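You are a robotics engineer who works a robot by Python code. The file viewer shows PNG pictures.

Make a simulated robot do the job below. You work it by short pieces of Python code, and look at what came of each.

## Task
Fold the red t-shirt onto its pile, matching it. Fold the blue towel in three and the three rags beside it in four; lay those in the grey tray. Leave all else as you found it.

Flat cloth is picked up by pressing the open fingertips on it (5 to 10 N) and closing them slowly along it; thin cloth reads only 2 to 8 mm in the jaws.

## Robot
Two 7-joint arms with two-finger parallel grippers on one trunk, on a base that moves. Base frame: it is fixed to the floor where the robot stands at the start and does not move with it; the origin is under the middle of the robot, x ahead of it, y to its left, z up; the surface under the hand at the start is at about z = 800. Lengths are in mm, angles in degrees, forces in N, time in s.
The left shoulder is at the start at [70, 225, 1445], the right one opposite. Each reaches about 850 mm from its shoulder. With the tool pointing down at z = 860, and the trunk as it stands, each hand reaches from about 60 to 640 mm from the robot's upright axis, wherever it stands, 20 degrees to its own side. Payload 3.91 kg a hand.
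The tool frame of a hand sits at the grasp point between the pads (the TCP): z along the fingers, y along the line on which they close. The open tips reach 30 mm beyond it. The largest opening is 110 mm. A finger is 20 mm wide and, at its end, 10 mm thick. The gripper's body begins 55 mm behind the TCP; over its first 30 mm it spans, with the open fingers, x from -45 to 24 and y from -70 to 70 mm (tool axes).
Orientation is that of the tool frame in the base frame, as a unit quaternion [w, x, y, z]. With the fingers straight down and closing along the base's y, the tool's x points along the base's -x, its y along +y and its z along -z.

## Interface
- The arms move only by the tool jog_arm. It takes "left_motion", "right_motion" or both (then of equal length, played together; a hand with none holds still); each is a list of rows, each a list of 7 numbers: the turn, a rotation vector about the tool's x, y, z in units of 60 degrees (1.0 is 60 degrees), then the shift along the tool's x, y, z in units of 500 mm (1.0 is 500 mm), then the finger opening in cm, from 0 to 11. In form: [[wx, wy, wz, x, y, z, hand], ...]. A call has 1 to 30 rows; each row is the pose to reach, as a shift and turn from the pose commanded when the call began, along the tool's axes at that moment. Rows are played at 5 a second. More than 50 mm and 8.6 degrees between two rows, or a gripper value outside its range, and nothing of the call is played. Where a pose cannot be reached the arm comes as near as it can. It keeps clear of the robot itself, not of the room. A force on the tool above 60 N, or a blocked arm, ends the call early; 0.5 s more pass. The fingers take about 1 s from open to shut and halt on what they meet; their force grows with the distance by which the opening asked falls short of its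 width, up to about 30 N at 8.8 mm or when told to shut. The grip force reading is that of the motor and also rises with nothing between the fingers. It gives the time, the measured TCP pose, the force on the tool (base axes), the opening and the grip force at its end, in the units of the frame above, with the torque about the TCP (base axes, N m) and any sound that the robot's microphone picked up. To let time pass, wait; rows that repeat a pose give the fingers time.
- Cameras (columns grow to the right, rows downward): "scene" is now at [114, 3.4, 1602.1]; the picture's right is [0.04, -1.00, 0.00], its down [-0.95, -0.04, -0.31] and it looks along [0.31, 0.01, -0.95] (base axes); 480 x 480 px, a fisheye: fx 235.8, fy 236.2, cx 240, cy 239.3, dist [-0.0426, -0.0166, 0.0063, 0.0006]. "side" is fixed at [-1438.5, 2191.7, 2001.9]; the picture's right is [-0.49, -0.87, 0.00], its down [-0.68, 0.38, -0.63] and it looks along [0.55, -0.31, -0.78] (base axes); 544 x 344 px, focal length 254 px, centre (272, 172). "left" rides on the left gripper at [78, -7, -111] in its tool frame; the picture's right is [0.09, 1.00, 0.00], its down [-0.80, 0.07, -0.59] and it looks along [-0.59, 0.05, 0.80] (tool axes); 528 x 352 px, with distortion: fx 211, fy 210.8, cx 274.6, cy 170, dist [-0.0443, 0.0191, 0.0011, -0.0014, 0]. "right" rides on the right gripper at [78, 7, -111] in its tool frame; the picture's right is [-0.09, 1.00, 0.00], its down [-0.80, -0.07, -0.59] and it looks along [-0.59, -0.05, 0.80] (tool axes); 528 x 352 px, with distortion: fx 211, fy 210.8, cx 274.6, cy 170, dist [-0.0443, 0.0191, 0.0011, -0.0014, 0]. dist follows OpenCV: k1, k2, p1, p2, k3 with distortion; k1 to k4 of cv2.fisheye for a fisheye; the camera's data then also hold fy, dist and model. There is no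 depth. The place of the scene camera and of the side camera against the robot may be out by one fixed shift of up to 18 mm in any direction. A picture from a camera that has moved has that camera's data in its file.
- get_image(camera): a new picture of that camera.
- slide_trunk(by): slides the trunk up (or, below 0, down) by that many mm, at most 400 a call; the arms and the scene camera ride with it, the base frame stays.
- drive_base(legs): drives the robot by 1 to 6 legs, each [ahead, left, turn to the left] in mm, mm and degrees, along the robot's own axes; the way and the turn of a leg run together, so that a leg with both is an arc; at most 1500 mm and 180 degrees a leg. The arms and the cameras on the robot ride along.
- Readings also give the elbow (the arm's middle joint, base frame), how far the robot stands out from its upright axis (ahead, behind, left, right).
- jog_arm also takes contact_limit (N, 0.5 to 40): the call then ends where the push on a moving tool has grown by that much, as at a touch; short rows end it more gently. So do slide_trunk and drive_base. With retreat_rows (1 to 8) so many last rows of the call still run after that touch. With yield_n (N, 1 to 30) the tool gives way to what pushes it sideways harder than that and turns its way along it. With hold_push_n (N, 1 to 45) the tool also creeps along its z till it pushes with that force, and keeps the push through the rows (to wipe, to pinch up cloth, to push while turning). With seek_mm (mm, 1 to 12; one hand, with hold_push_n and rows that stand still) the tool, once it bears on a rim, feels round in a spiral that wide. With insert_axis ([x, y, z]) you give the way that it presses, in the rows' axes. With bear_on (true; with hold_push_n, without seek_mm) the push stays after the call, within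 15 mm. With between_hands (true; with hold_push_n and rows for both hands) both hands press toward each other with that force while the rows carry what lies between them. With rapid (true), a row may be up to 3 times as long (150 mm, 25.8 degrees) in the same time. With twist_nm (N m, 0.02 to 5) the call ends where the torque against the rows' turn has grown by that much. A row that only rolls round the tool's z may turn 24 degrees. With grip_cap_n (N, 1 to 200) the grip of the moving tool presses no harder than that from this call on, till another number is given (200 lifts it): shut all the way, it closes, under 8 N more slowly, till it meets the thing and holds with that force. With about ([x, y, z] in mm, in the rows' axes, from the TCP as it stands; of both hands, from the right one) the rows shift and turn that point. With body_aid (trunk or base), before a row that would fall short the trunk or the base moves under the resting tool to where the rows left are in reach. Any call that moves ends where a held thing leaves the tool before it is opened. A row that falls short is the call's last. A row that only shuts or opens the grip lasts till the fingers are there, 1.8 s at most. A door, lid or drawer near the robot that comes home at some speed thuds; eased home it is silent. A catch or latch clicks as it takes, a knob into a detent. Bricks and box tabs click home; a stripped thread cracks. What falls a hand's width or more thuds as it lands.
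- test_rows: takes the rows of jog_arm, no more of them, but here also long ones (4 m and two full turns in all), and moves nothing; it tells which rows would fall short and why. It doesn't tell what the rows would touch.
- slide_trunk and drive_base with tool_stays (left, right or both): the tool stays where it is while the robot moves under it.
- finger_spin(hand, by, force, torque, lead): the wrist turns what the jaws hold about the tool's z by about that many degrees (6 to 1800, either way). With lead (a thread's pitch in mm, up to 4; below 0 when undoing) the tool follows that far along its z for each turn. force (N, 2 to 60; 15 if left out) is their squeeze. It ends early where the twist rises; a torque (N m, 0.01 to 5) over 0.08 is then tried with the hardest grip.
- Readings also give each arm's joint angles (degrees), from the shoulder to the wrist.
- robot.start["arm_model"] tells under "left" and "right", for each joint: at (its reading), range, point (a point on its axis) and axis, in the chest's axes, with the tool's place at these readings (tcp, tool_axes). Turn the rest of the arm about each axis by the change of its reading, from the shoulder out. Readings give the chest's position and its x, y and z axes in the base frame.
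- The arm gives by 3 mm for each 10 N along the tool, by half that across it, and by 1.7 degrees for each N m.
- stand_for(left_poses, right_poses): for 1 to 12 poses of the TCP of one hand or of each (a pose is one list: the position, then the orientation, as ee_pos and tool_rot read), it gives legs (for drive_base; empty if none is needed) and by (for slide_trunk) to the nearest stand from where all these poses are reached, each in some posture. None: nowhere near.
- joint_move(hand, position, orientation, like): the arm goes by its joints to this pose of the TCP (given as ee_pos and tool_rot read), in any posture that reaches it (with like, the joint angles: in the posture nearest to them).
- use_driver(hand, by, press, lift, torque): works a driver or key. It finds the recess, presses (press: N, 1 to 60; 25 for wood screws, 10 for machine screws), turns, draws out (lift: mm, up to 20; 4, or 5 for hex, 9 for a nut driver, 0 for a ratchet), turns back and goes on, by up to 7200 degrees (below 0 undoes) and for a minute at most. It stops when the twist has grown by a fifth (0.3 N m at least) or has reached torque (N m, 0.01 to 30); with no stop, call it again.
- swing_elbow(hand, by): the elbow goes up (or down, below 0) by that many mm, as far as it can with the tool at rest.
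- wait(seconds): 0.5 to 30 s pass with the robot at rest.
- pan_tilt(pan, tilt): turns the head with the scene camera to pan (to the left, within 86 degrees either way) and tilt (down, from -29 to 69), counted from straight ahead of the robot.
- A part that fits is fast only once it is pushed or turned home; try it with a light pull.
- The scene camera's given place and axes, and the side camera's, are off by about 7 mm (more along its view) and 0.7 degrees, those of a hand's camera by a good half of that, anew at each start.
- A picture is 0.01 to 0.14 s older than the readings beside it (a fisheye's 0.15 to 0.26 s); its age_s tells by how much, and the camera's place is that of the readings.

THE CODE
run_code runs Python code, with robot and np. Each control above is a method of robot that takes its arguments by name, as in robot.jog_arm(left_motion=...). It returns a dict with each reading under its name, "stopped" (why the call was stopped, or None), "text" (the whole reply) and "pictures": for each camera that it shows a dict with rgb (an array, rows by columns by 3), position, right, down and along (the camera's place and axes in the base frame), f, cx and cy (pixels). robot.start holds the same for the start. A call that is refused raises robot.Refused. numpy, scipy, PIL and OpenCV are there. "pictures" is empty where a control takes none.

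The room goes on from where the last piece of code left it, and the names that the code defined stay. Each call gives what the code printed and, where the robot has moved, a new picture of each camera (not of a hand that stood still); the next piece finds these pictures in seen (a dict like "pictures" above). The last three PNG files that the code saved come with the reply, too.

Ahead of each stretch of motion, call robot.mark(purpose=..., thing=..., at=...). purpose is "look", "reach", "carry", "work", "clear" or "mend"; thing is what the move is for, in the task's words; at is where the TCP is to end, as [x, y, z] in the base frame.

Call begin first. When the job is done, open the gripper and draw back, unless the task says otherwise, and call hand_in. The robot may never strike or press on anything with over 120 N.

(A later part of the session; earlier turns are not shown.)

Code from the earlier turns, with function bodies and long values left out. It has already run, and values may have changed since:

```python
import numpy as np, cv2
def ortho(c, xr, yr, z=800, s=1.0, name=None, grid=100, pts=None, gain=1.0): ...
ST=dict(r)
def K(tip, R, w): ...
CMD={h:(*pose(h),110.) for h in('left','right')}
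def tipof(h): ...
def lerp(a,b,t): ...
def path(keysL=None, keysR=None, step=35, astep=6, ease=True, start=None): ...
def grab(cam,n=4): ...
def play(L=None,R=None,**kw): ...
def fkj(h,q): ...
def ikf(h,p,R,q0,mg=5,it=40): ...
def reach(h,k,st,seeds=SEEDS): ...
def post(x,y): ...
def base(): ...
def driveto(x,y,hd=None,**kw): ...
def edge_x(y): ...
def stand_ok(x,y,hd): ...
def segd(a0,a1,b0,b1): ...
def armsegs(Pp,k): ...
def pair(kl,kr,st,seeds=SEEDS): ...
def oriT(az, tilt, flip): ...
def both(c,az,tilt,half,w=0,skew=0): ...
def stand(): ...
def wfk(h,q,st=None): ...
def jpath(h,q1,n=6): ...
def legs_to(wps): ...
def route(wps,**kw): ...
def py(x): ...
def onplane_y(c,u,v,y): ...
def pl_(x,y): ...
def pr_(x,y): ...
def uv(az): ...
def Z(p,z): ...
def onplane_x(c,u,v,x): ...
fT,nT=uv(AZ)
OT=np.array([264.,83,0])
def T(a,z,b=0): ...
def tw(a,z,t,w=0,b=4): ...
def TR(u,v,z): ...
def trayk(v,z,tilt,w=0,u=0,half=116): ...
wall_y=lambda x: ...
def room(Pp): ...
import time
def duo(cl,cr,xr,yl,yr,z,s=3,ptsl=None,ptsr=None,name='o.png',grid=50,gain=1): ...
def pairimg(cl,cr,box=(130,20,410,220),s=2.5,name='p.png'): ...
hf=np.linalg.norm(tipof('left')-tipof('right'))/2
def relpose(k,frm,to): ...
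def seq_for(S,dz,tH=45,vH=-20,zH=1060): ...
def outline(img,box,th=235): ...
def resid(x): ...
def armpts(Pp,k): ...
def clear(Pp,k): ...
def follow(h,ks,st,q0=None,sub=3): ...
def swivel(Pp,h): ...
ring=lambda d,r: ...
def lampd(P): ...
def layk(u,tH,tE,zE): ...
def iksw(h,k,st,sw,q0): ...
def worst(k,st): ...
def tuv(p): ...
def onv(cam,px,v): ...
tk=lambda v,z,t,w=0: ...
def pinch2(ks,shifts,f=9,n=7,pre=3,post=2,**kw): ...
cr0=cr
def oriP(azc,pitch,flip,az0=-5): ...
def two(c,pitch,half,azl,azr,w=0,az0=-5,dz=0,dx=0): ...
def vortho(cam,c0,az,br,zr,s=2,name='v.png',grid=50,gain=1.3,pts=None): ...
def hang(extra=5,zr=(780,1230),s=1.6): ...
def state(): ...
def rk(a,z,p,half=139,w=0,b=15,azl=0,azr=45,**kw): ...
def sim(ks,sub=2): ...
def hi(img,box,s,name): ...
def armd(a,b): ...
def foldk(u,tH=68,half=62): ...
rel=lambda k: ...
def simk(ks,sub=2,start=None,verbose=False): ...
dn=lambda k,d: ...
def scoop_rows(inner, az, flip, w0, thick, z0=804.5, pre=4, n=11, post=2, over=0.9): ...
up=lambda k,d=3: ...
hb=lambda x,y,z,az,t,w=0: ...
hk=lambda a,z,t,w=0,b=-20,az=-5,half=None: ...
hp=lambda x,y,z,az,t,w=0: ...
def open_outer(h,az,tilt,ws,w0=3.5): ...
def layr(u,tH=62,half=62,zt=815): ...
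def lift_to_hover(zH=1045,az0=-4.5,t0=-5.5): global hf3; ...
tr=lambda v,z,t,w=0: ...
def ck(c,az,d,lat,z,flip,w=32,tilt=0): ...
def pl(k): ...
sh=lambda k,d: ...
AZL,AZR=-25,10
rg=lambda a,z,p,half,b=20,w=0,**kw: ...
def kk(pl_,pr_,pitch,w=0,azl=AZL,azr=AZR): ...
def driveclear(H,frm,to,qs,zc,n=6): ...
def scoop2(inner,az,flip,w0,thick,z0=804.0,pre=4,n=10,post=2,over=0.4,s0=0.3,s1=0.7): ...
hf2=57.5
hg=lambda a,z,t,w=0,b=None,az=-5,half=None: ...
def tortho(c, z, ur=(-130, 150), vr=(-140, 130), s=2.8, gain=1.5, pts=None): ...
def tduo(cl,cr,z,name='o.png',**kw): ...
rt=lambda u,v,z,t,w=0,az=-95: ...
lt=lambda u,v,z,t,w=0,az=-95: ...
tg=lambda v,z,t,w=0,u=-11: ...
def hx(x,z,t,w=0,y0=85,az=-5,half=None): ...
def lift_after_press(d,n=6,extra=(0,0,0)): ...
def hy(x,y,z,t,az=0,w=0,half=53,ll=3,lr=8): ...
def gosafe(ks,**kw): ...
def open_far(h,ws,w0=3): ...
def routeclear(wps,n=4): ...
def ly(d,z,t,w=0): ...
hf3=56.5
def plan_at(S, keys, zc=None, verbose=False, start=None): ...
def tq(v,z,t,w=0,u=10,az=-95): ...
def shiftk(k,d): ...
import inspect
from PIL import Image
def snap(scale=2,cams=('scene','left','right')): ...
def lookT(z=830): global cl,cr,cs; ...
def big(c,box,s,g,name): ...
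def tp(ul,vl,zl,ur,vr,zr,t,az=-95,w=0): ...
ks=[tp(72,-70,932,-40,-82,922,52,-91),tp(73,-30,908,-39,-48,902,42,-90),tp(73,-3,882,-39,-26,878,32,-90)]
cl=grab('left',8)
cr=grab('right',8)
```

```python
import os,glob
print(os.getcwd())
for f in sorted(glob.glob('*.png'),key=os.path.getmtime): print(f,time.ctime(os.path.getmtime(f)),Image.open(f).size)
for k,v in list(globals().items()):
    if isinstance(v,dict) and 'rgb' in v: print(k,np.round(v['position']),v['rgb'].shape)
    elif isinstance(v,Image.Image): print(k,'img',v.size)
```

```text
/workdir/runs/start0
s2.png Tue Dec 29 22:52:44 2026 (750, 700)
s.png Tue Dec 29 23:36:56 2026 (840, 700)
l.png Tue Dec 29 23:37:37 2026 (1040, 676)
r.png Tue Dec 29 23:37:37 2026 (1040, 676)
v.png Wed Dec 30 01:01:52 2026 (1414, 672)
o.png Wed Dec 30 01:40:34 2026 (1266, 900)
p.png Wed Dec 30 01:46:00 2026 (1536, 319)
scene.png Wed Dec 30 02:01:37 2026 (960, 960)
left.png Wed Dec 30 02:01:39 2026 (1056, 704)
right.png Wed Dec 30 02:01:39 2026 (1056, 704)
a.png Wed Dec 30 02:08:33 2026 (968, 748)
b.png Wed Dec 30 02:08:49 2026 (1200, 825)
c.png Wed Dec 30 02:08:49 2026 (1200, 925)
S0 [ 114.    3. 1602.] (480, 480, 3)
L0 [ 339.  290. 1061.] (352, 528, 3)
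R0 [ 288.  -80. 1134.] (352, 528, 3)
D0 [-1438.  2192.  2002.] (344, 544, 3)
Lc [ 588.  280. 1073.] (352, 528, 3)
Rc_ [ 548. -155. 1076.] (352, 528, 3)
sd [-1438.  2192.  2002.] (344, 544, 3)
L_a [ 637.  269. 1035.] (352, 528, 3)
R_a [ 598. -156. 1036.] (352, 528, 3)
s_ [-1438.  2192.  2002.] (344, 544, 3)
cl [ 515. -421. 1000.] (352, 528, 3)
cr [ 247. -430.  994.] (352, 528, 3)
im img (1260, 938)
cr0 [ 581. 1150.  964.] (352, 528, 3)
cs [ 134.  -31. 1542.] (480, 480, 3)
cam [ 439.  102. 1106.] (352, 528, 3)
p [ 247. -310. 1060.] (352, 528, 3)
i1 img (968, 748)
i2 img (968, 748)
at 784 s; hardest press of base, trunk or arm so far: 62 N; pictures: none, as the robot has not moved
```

View /workdir/runs/start0/o.png

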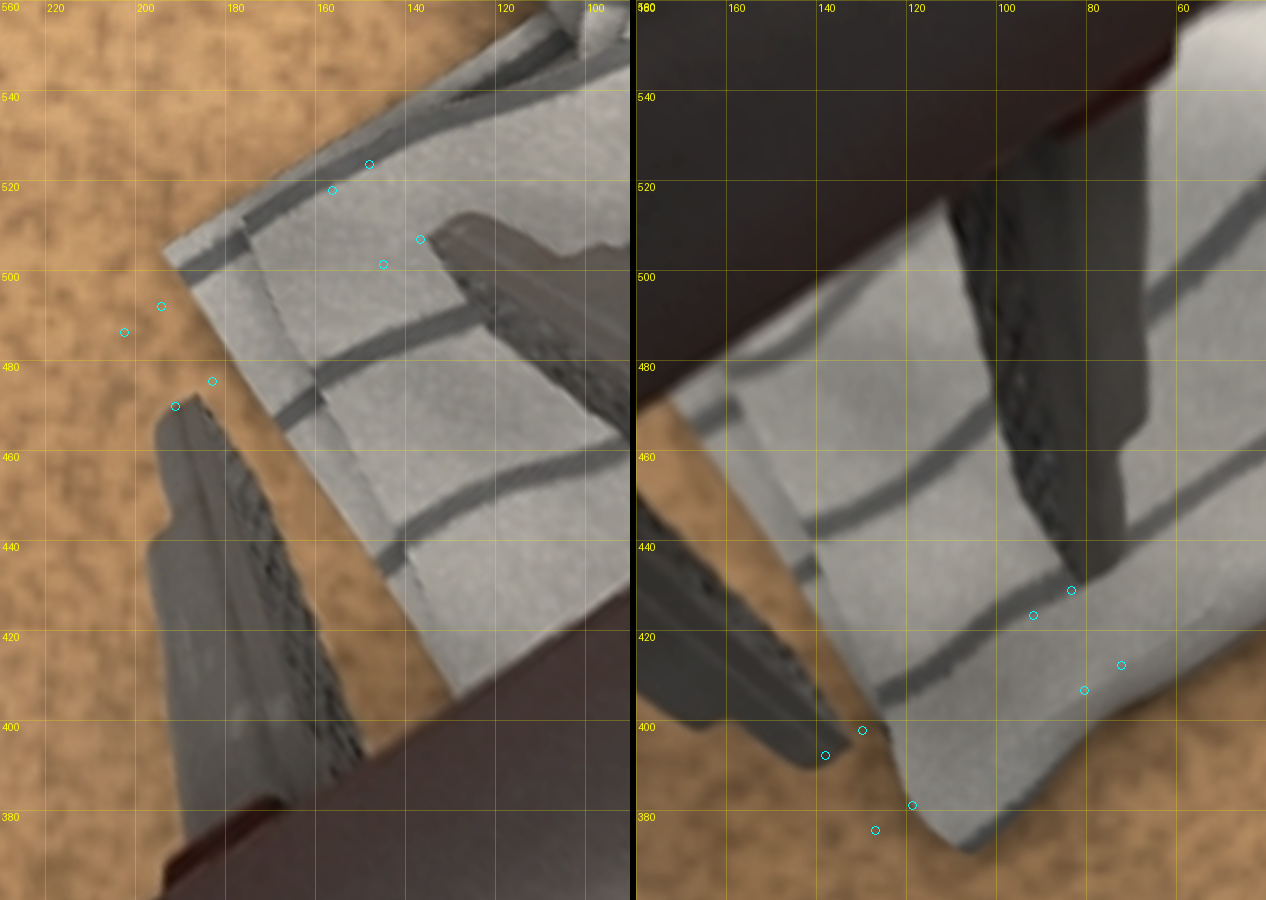

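View /workdir/runs/start0/p.png

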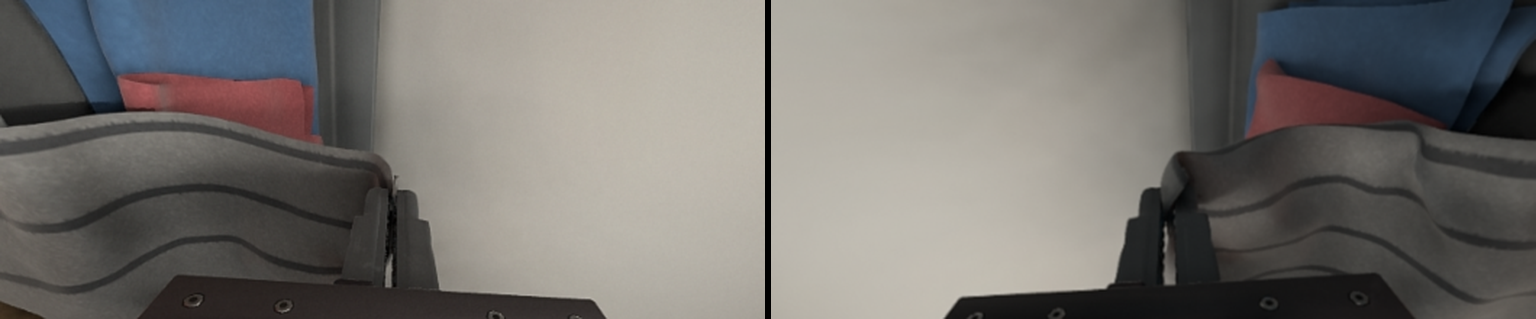

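View /workdir/runs/start0/v.png

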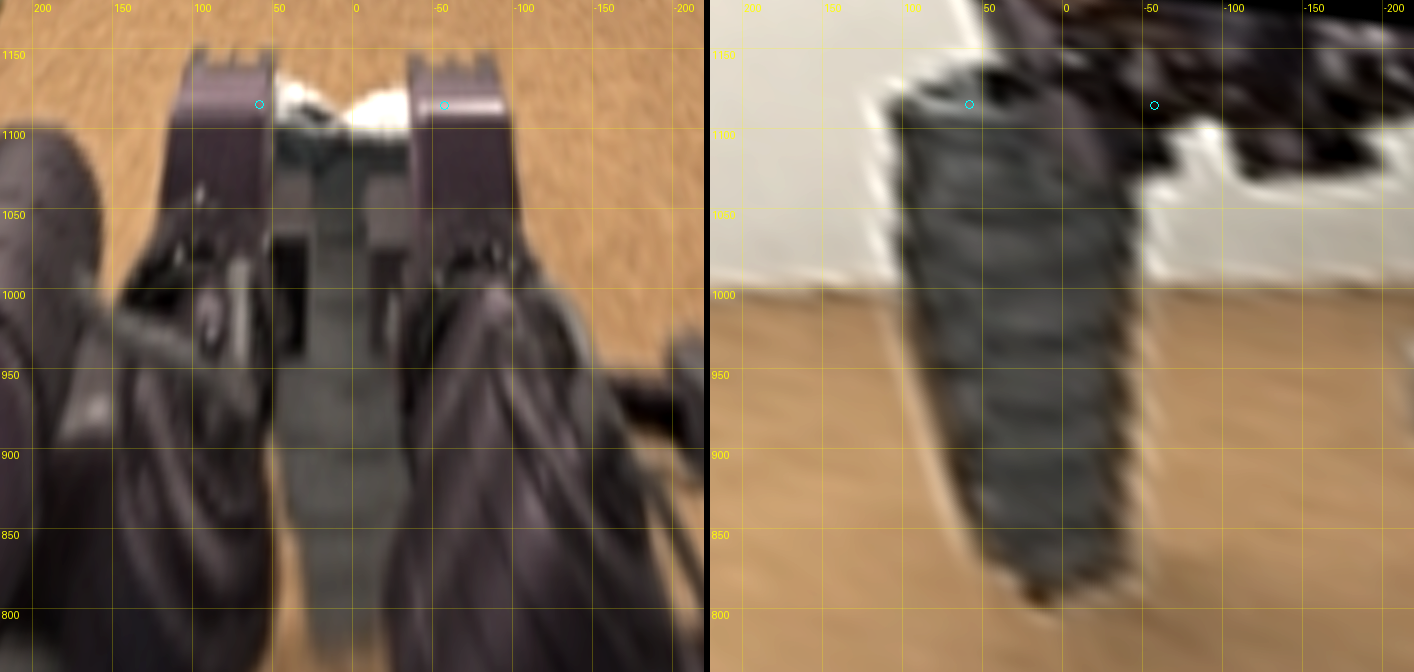

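```python
k1=tp(75,18,850,-38,-14,847,30,-90)
simk([k1])
gosafe([k1],step=18)
cl=grab('left',6);cr=grab('right',6)
big(cl,(130,20,400,215),4.4,2.0,'b.png');big(cr,(170,10,440,215),4.4,2.2,'c.png')
print(ST['left_ft_force'],ST['right_ft_force'],tuv(tipof('left')),tuv(tipof('right')))
```

```text
every row is in reach
left err 0.3 clear [260. 137. 158.] q4 44 end [ 38.   4. -29.  44. -29. -42. -65.] [ 402.  -32. 1140.]
right err 0.3 clear [ 58. 114. 265.] q4 32 end [  67.   -7. -110.   32.  -52.  -27.   70.] [  81. -286. 1244.]
arms 112
stopped None
[-8.5, -2.7, 0.1] [8.6, 3.3, 1.2] [ 73.2  17.3 849.1] [-35.6 -13.1 846.2]
at 785 s; hardest press of base, trunk or arm so far: 62 N; pictures: scene, right, left, side, b.png, c.png
```

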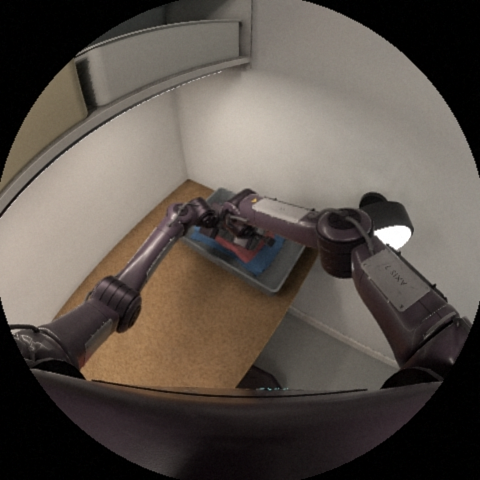

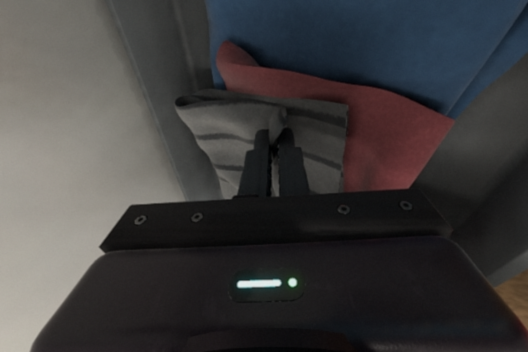

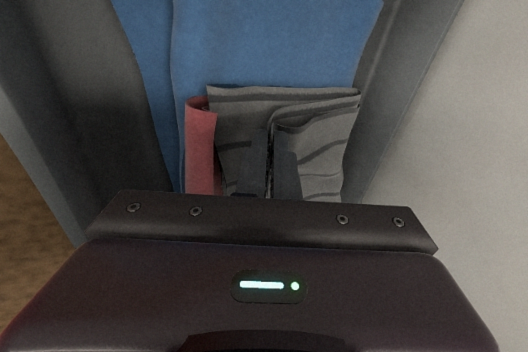

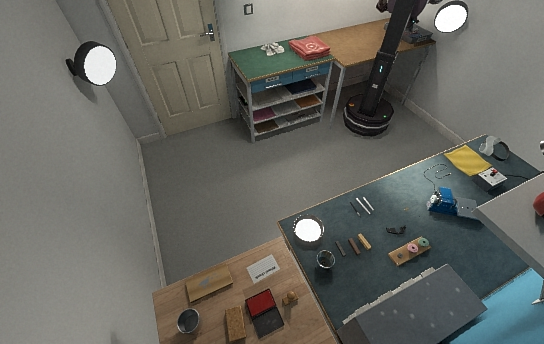

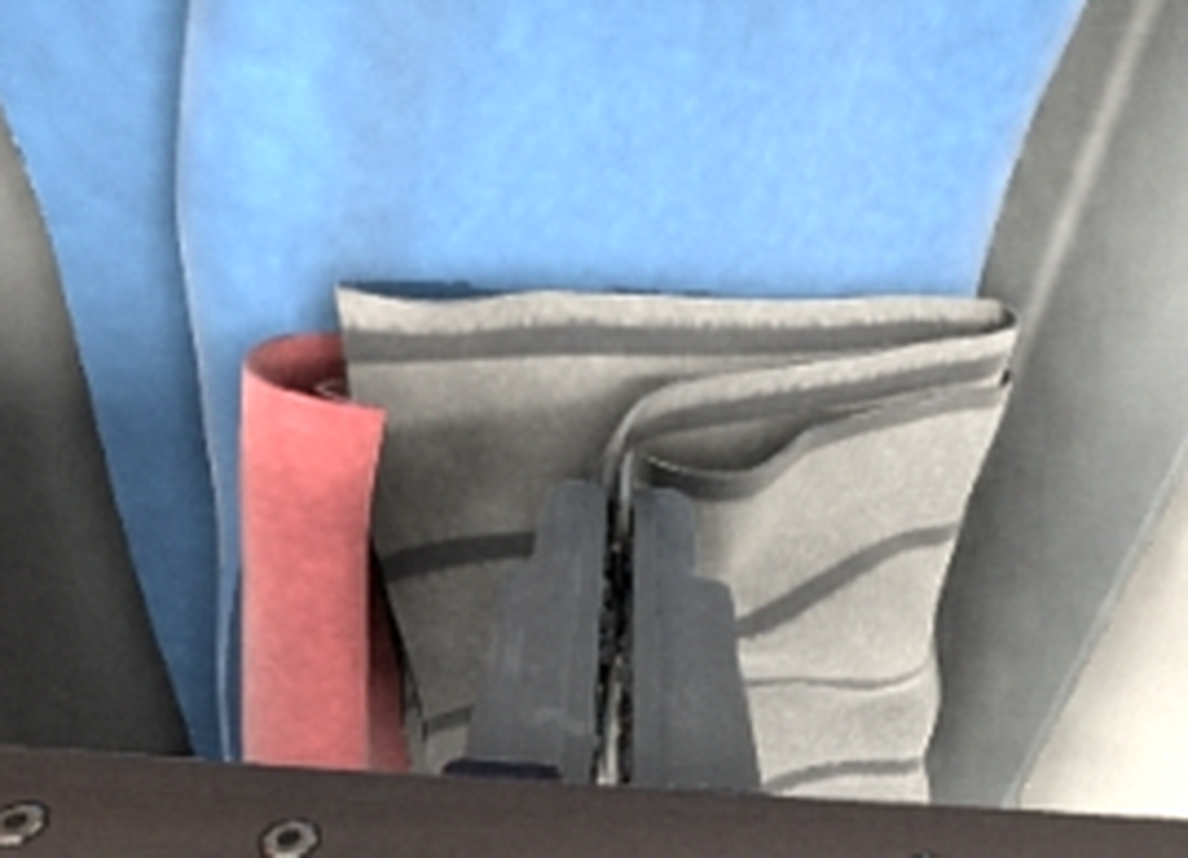

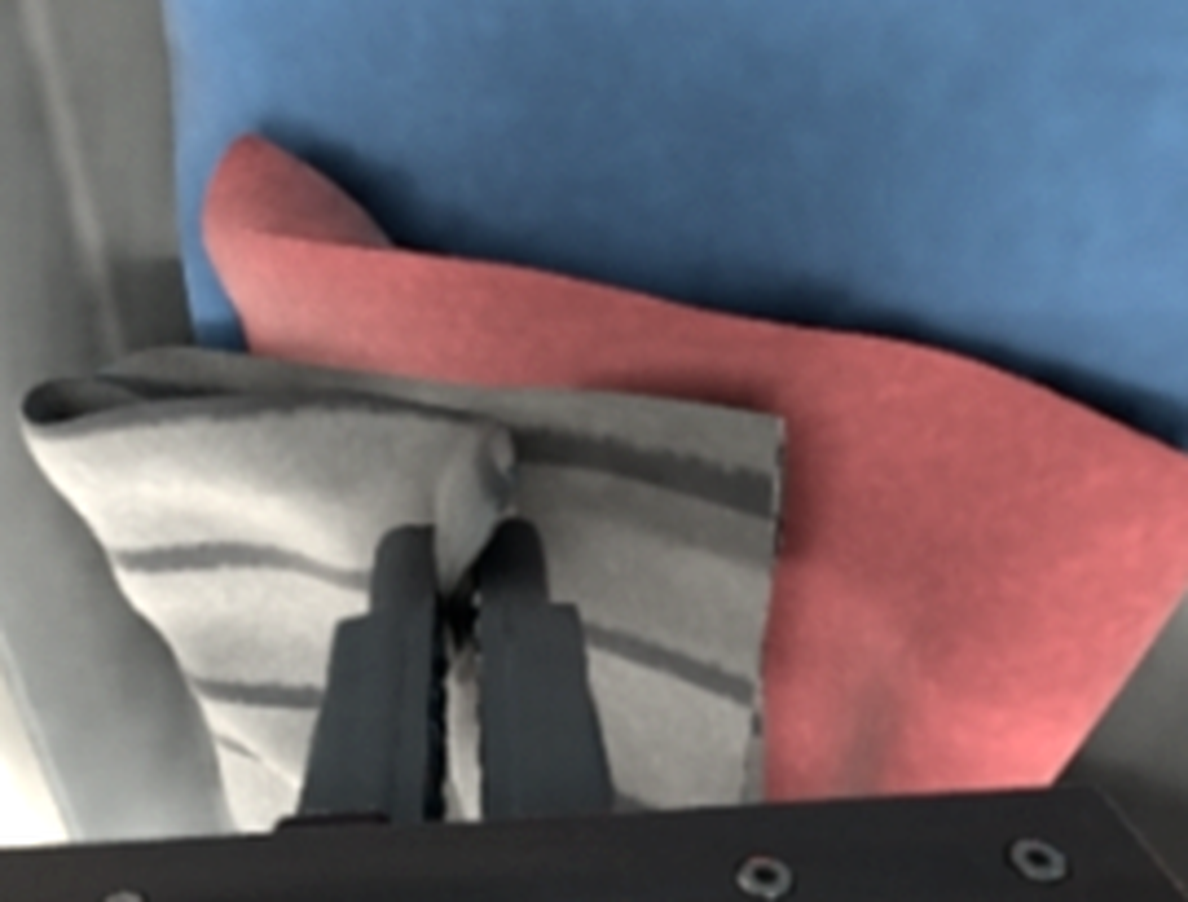

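```python
robot.mark(purpose='clear',thing='grey rag',at=[float(x) for x in TR(75,90,950)])
k2=tp(74,21,855,-39,-11,852,30,-90,w=18)
k3=tp(75,52,874,-40,22,871,32,-90,w=22)
k4=tp(80,85,945,-45,70,945,25,-92,w=30)
simk([k2,k3,k4])
Lr=[lerp(CMD['left'],k2[0],x) for x in (0.5,1,1,1)];Rr=[lerp(CMD['right'],k2[1],x) for x in (0.5,1,1,1)]
L2_,R2_=path([k3[0],k4[0]],[k3[1],k4[1]],step=20,start={'left':k2[0],'right':k2[1]})
r=play(Lr+L2_,Rr+R2_);print(r['stopped'])
lookT(840)
tduo(cl,cr,842,name='b.png',ur=(-130,150),vr=(-150,130),s=2.4,gain=1.8)
```

```text
every row is in reach
left err 0.3 clear [270. 153. 161.] q4 44 end [ 30.   6. -11.  72. -57. -66. -52.] [ 400.    7. 1114.]
right err 0.1 clear [ 53. 122. 192.] q4 30 end [ 76.   1. -98.  62. -77. -34.  92.] [  54. -325. 1288.]
arms 112
None
[-0.1, -0.6, -2.7] [1.1, 0.8, -0.2] [ 82.9  86.2 945.8] [-49.1  68.1 945. ]
at 789 s; hardest press of base, trunk or arm so far: 62 N; pictures: scene, right, left, side, a.png, b.png
```

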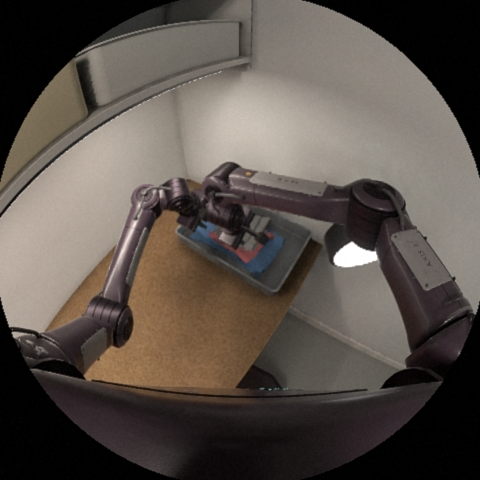

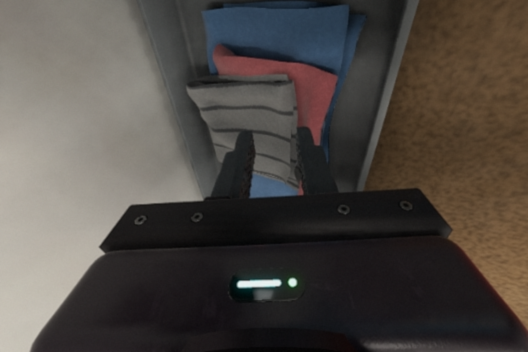

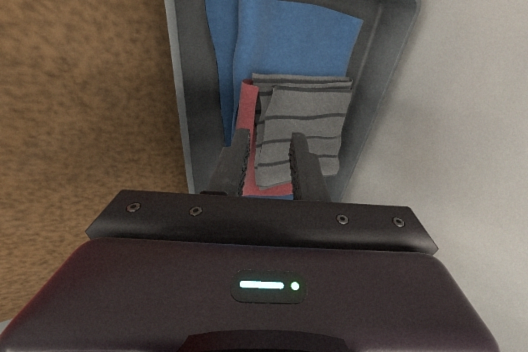

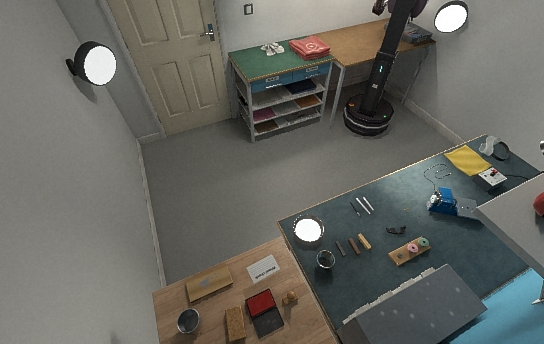

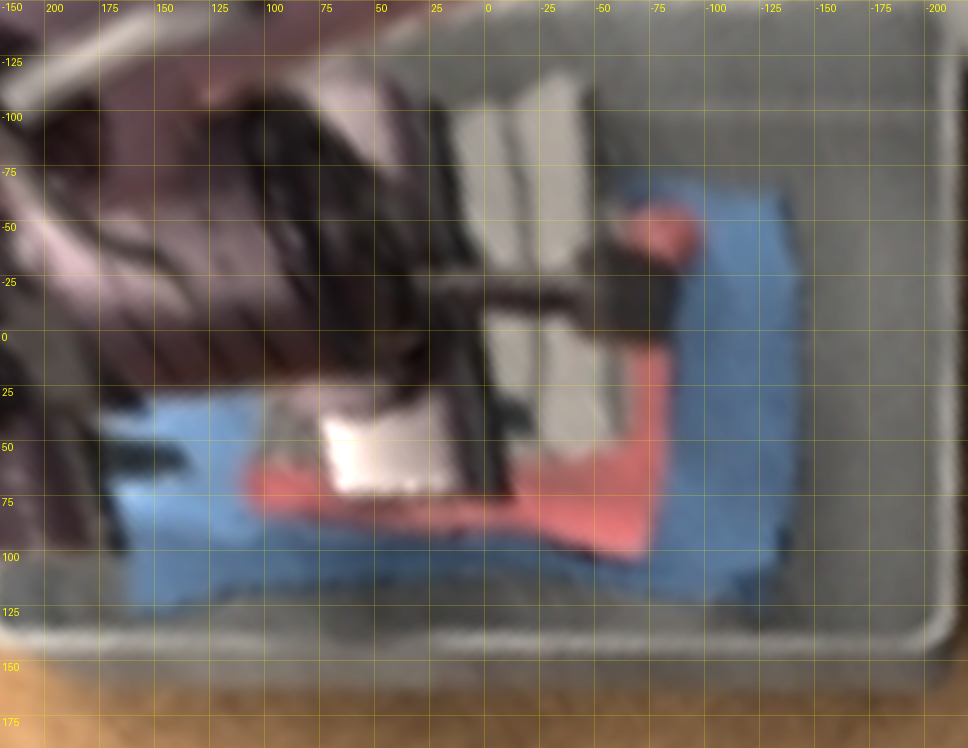

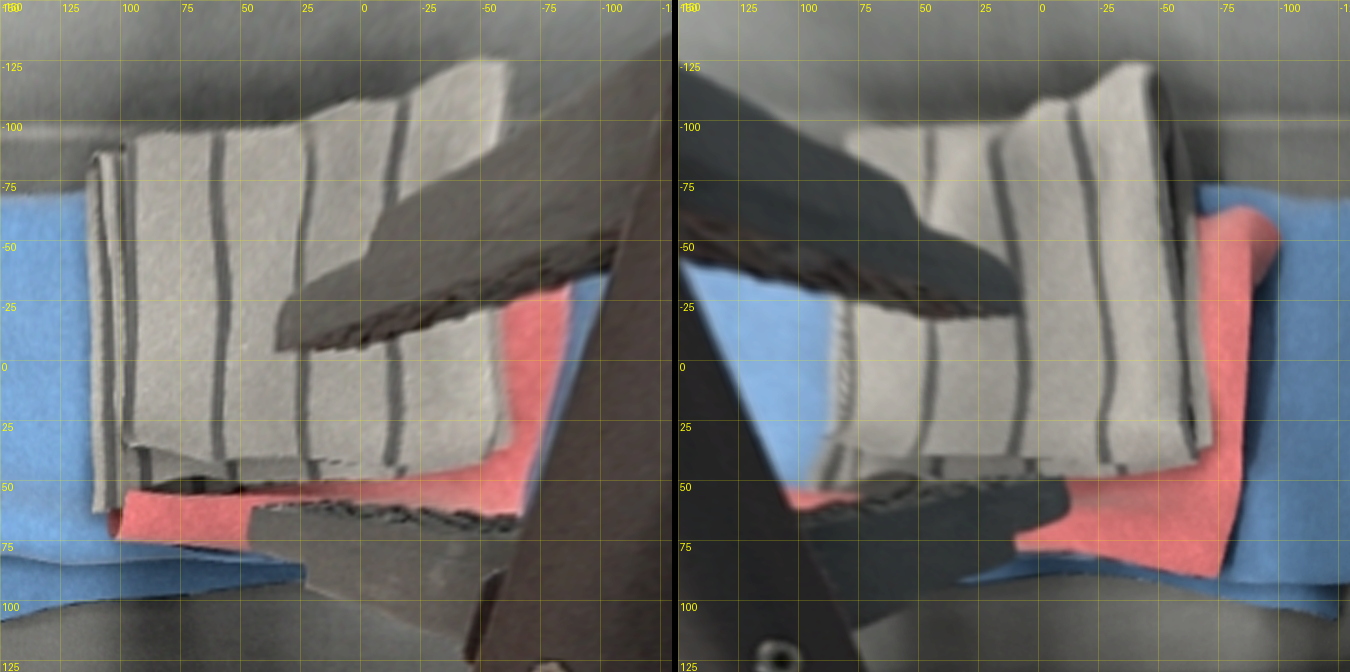

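```python
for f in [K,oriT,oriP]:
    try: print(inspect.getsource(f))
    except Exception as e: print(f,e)
print(OT,fT,nT,AZL,AZR,hf2,hf3,hf)
print(ST['left_joint angles'],ST['right_joint angles'],ST['chest position'],ST['trunk travel left (down, up)'])
s_=grab('side',16)
big(s_,(235,25,335,85),12,1.3,'a.png')
ortho(cr0,(560,920),(780,1120),z=805,s=3,name='b.png',grid=50,gain=1.0);print(cr0['position'],cr0['along'])
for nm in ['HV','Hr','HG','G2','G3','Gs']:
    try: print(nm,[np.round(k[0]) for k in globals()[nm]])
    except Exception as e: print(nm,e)
```

```text
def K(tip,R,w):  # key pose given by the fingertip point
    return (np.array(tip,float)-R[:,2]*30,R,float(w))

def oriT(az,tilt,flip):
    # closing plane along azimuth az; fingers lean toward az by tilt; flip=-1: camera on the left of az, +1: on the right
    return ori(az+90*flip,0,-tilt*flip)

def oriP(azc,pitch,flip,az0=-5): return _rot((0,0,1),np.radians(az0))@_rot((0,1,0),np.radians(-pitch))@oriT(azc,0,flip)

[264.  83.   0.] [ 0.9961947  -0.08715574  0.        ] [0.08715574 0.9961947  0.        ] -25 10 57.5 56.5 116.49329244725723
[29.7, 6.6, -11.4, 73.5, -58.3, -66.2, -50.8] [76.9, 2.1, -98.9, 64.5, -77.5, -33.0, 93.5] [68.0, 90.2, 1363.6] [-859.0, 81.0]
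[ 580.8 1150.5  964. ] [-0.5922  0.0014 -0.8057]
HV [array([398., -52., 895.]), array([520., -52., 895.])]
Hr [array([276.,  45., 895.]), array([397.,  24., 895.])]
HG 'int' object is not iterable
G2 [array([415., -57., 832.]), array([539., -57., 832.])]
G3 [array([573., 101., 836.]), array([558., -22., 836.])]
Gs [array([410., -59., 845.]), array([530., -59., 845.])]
at 789 s; hardest press of base, trunk or arm so far: 62 N; pictures: a.png, b.png
```

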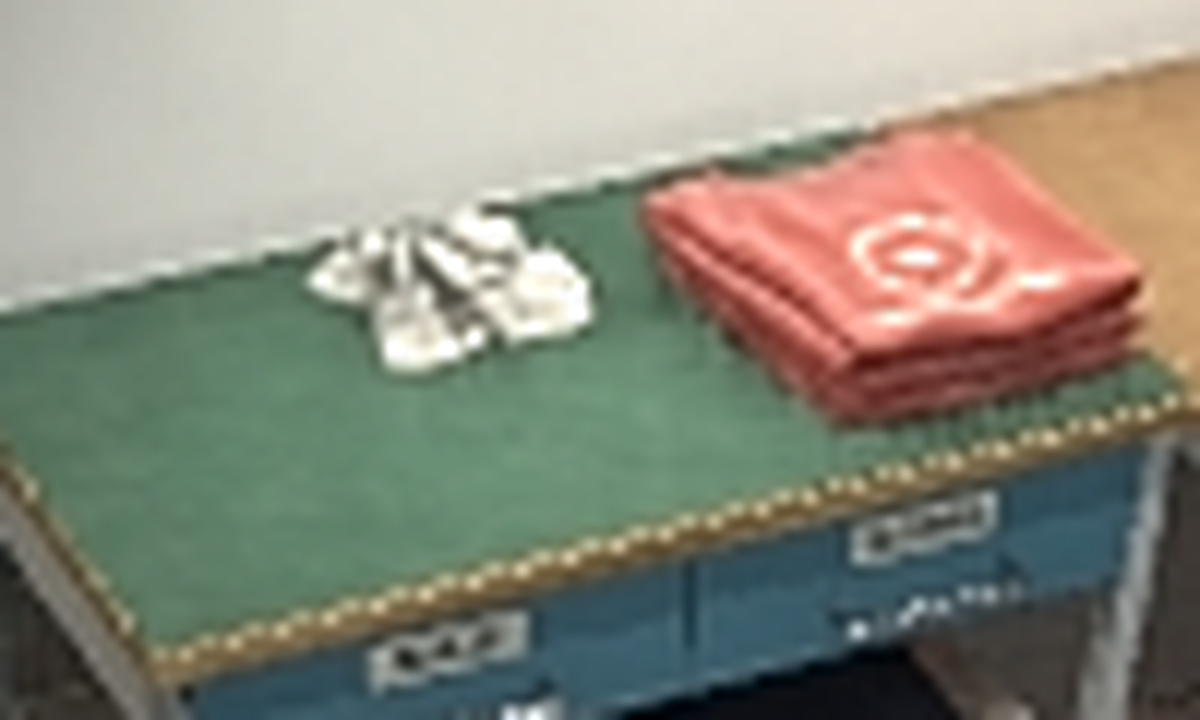

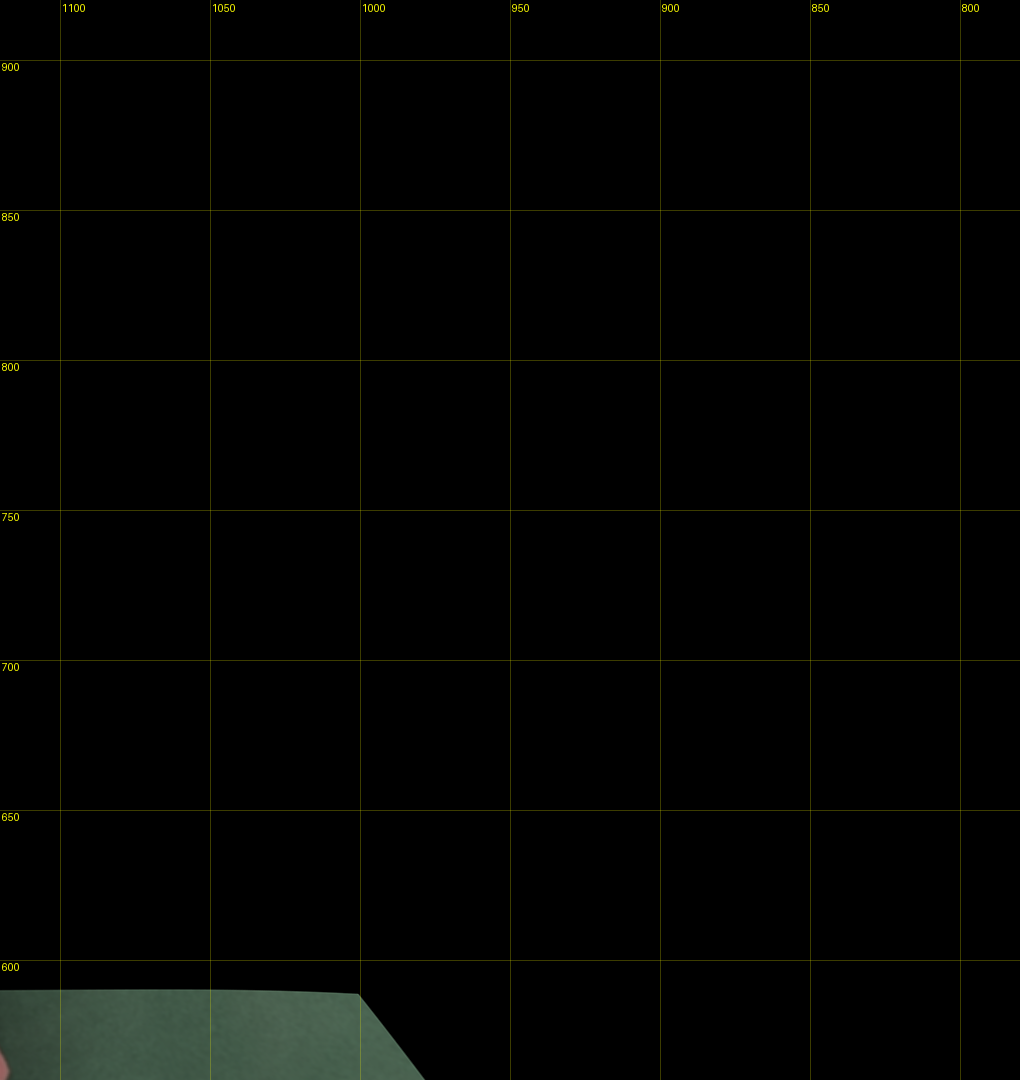

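```python
SB=(88,955,-3)
HW=(ck((560,1075),-20,0,0,965,-1,36),ck((555,835),20,0,0,965,1,36))
b0=tuple(base())
Hrel=tuple(relpose(k,SB,b0) for k in HW)
print([tuv(k[0]) for k in Hrel])
simk([Hrel],verbose=True)
qs=[follow(h,[CMD[h],k],stand(),q0=ST[h+'_joint angles'],sub=6)[-1][0] for h,k in zip(('left','right'),Hrel)]
driveclear(Hrel,b0,(-50,185,-38),qs,1362)
```

```text
[array([ 31.7, 245.2, 995. ]), array([-163.8,  105.9,  995. ])]
every row is in reach
left err 6.2 clear [270. 214. 162.] q4 72 end [   7.   -2.  -11.  104.   -0. -110.  -96.] [ 315.   82. 1069.]
     [ 30.   7. -12.  72. -58. -66. -51.] [ 404.    7. 1116.] [275. 214. 162.]
     [   7.   -2.  -11.  104.   -0. -110.  -96.] [ 315.   82. 1069.] [278. 327. 167.]
right err 0.1 clear [ 19. 166. 194.] q4 63 end [ 82.  26. -99.  89. -77.  -7.  40.] [ -67. -373. 1324.]
     [ 77.   2. -99.  64. -77. -33.  93.] [  51. -327. 1291.] [ 62. 196. 194.]
     [ 82.  26. -99.  89. -77.  -7.  40.] [ -67. -373. 1324.] [ 19. 166. 250.]
arms 133
[ 68.  90. -61.] [array([278., 327., 168.]), array([ 19., 166., 250.])]
[ 44. 109. -57.] [array([307., 375., 185.]), array([ 41., 181., 240.])]
[ 21. 128. -52.] [array([336., 426., 186.]), array([ 71., 195., 232.])]
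[ -3. 147. -47.] [array([364., 478., 188.]), array([ 77., 212., 225.])]
[-26. 166. -43.] [array([396., 532., 191.]), array([ 87., 232., 220.])]
[-50. 185. -38.] [array([430., 587., 196.]), array([100., 256., 217.])]
at 789 s; hardest press of base, trunk or arm so far: 62 N; pictures: scene, side
```

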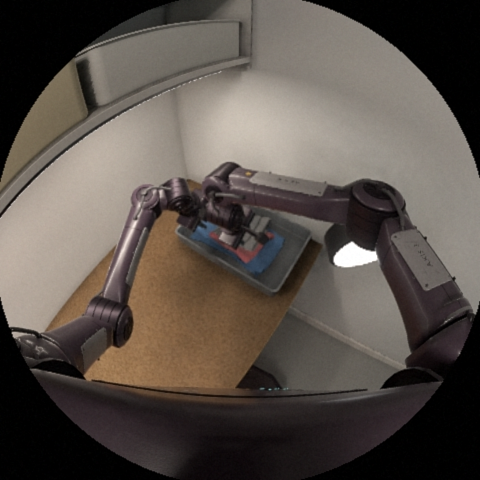

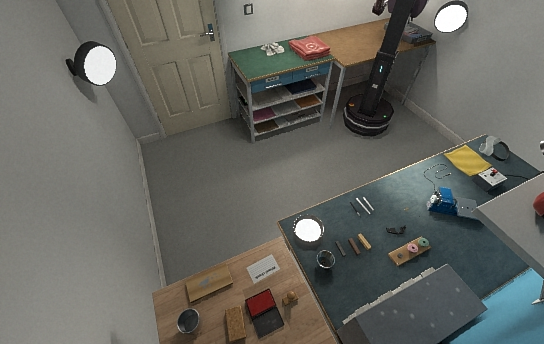

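```python
WP=[(-50,185,-38),(-170,380,-8),(-170,900,-5),(-20,950,-3)]
routeclear(WP)
routeclear([(30,230,-50),(-150,330,-15),(-170,900,-5),(-20,950,-3)])
print(legs_to(WP))
```

```text
route clear (lamp,wall,shelf) left [306. 281. 195.] right [ 78. 249. 173.]
route clear (lamp,wall,shelf) left [301. 270. 176.] right [ 84. 245. 173.]
[[-144.30535618108152, -30.66766976642653, 23.299999999999997], [-188.8024933713549, 134.13774454982453, 30.0], [-58.87239601286405, 516.7163882339477, 3.0], [146.15420392483406, 60.344737204305375, 2.0]]
at 789 s; hardest press of base, trunk or arm so far: 62 N; pictures: none, as the robot has not moved
```

```python
WP=[(-50,185,-38),(-170,380,-8),(-170,860,-5),(86,955,-3)]
routeclear(WP)
robot.mark(purpose='reach',thing='white rag',at=[715,1020,975])
route(WP);print(base(),ST['robot x, y, heading']);state()
cs=grab('scene',8);cl=grab('left',6);cr=grab('right',6)
duo(cl,cr,(600,930),(800,1110),(800,1110),805,s=2.2,name='a.png',grid=50)
ortho(cs,(560,930),(760,1140),z=805,s=2.4,name='b.png',grid=50);None
```

```text
route clear (lamp,wall,shelf) left [306. 281. 195.] right [ 78. 249. 112.]
(85.0, 947.0, np.float64(-2.969420860603557)) [81.2, 942.7, -3.1]
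left clear [1456. 1638.  208.]
right clear [1061. 1291.  110.]
at 797 s; hardest press of base, trunk or arm so far: 62 N; pictures: scene, right, left, side, a.png, b.png
```

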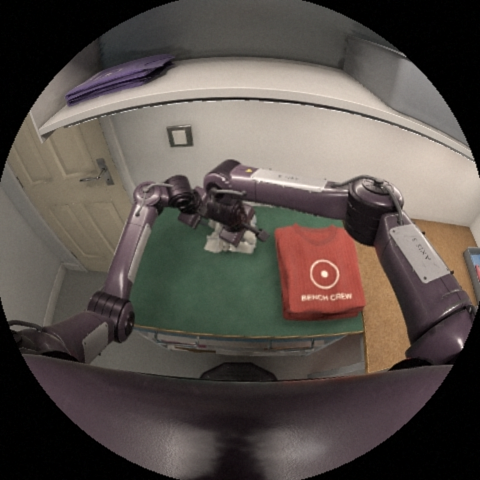

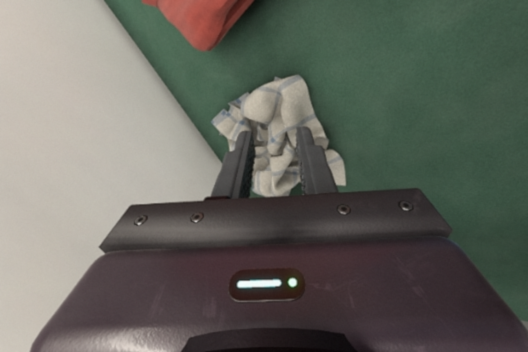

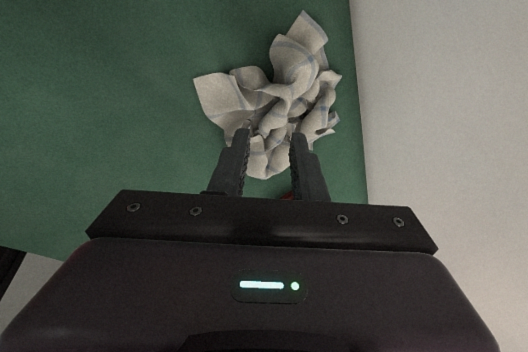

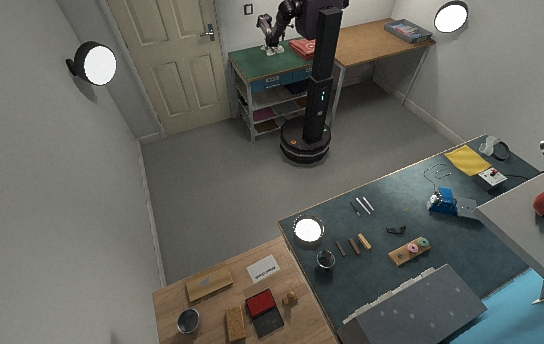

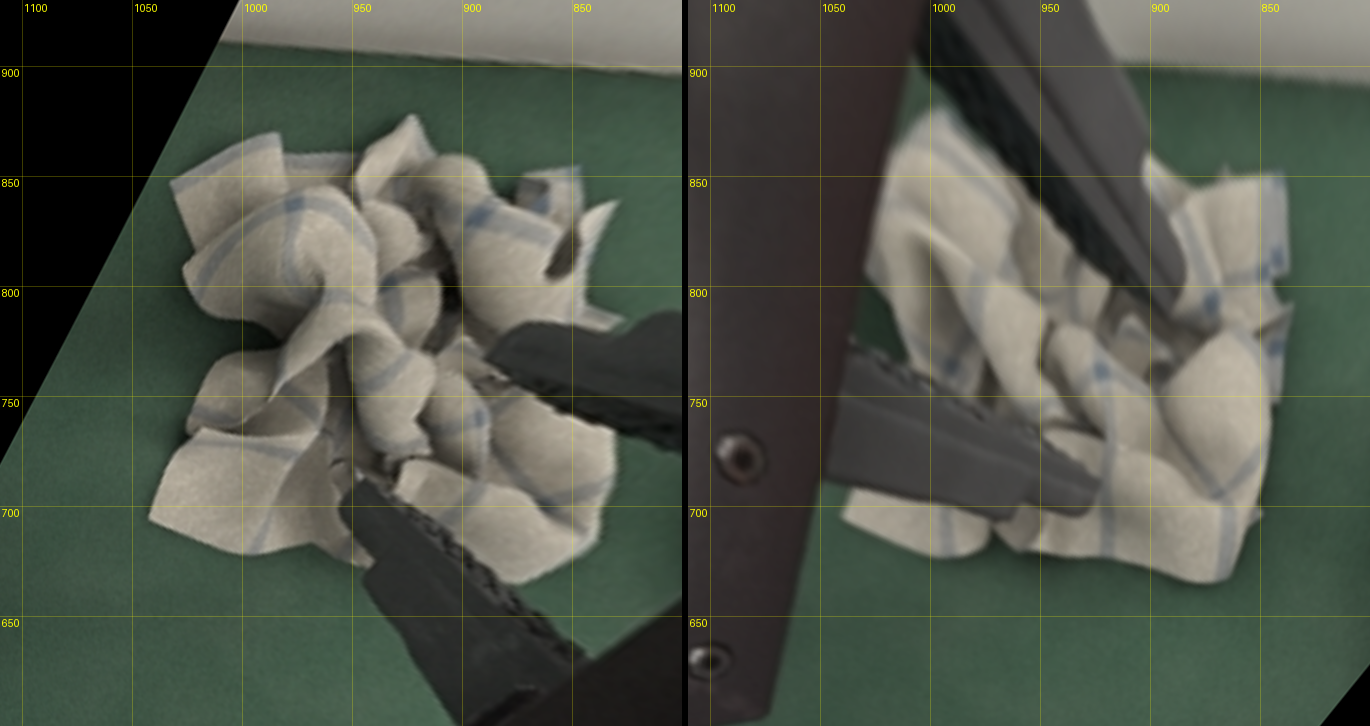

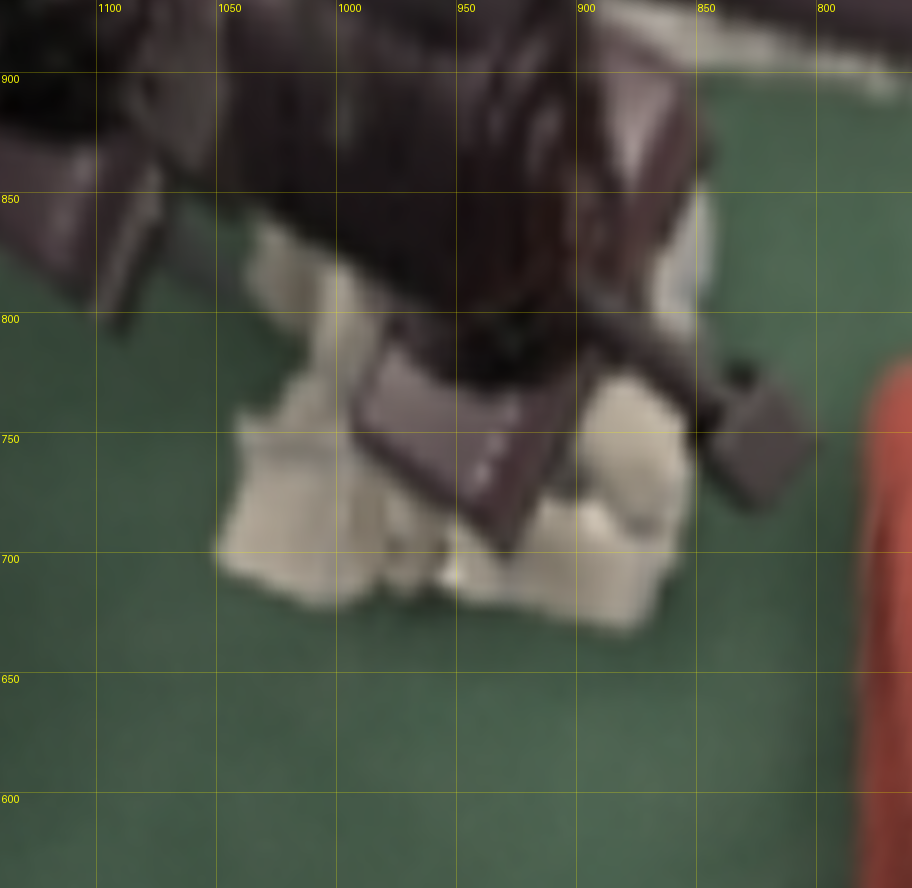

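```python
cl=grab('left',12);cr=grab('right',12)
big(cl,(180,0,360,195),6,1.5,'a.png');big(cr,(200,60,360,205),7,1.5,'b.png')
print(cl['position'],cr['position'],tipof('left'),tipof('right'))
```

```text
[ 706.0042  1113.51915 1071.2819 ] [ 553.2  868.  1071. ] [ 715.34532876 1013.66371095  945.74916922] [650.32275831 896.85411499 944.70391458]
at 797 s; hardest press of base, trunk or arm so far: 62 N; pictures: a.png, b.png
```

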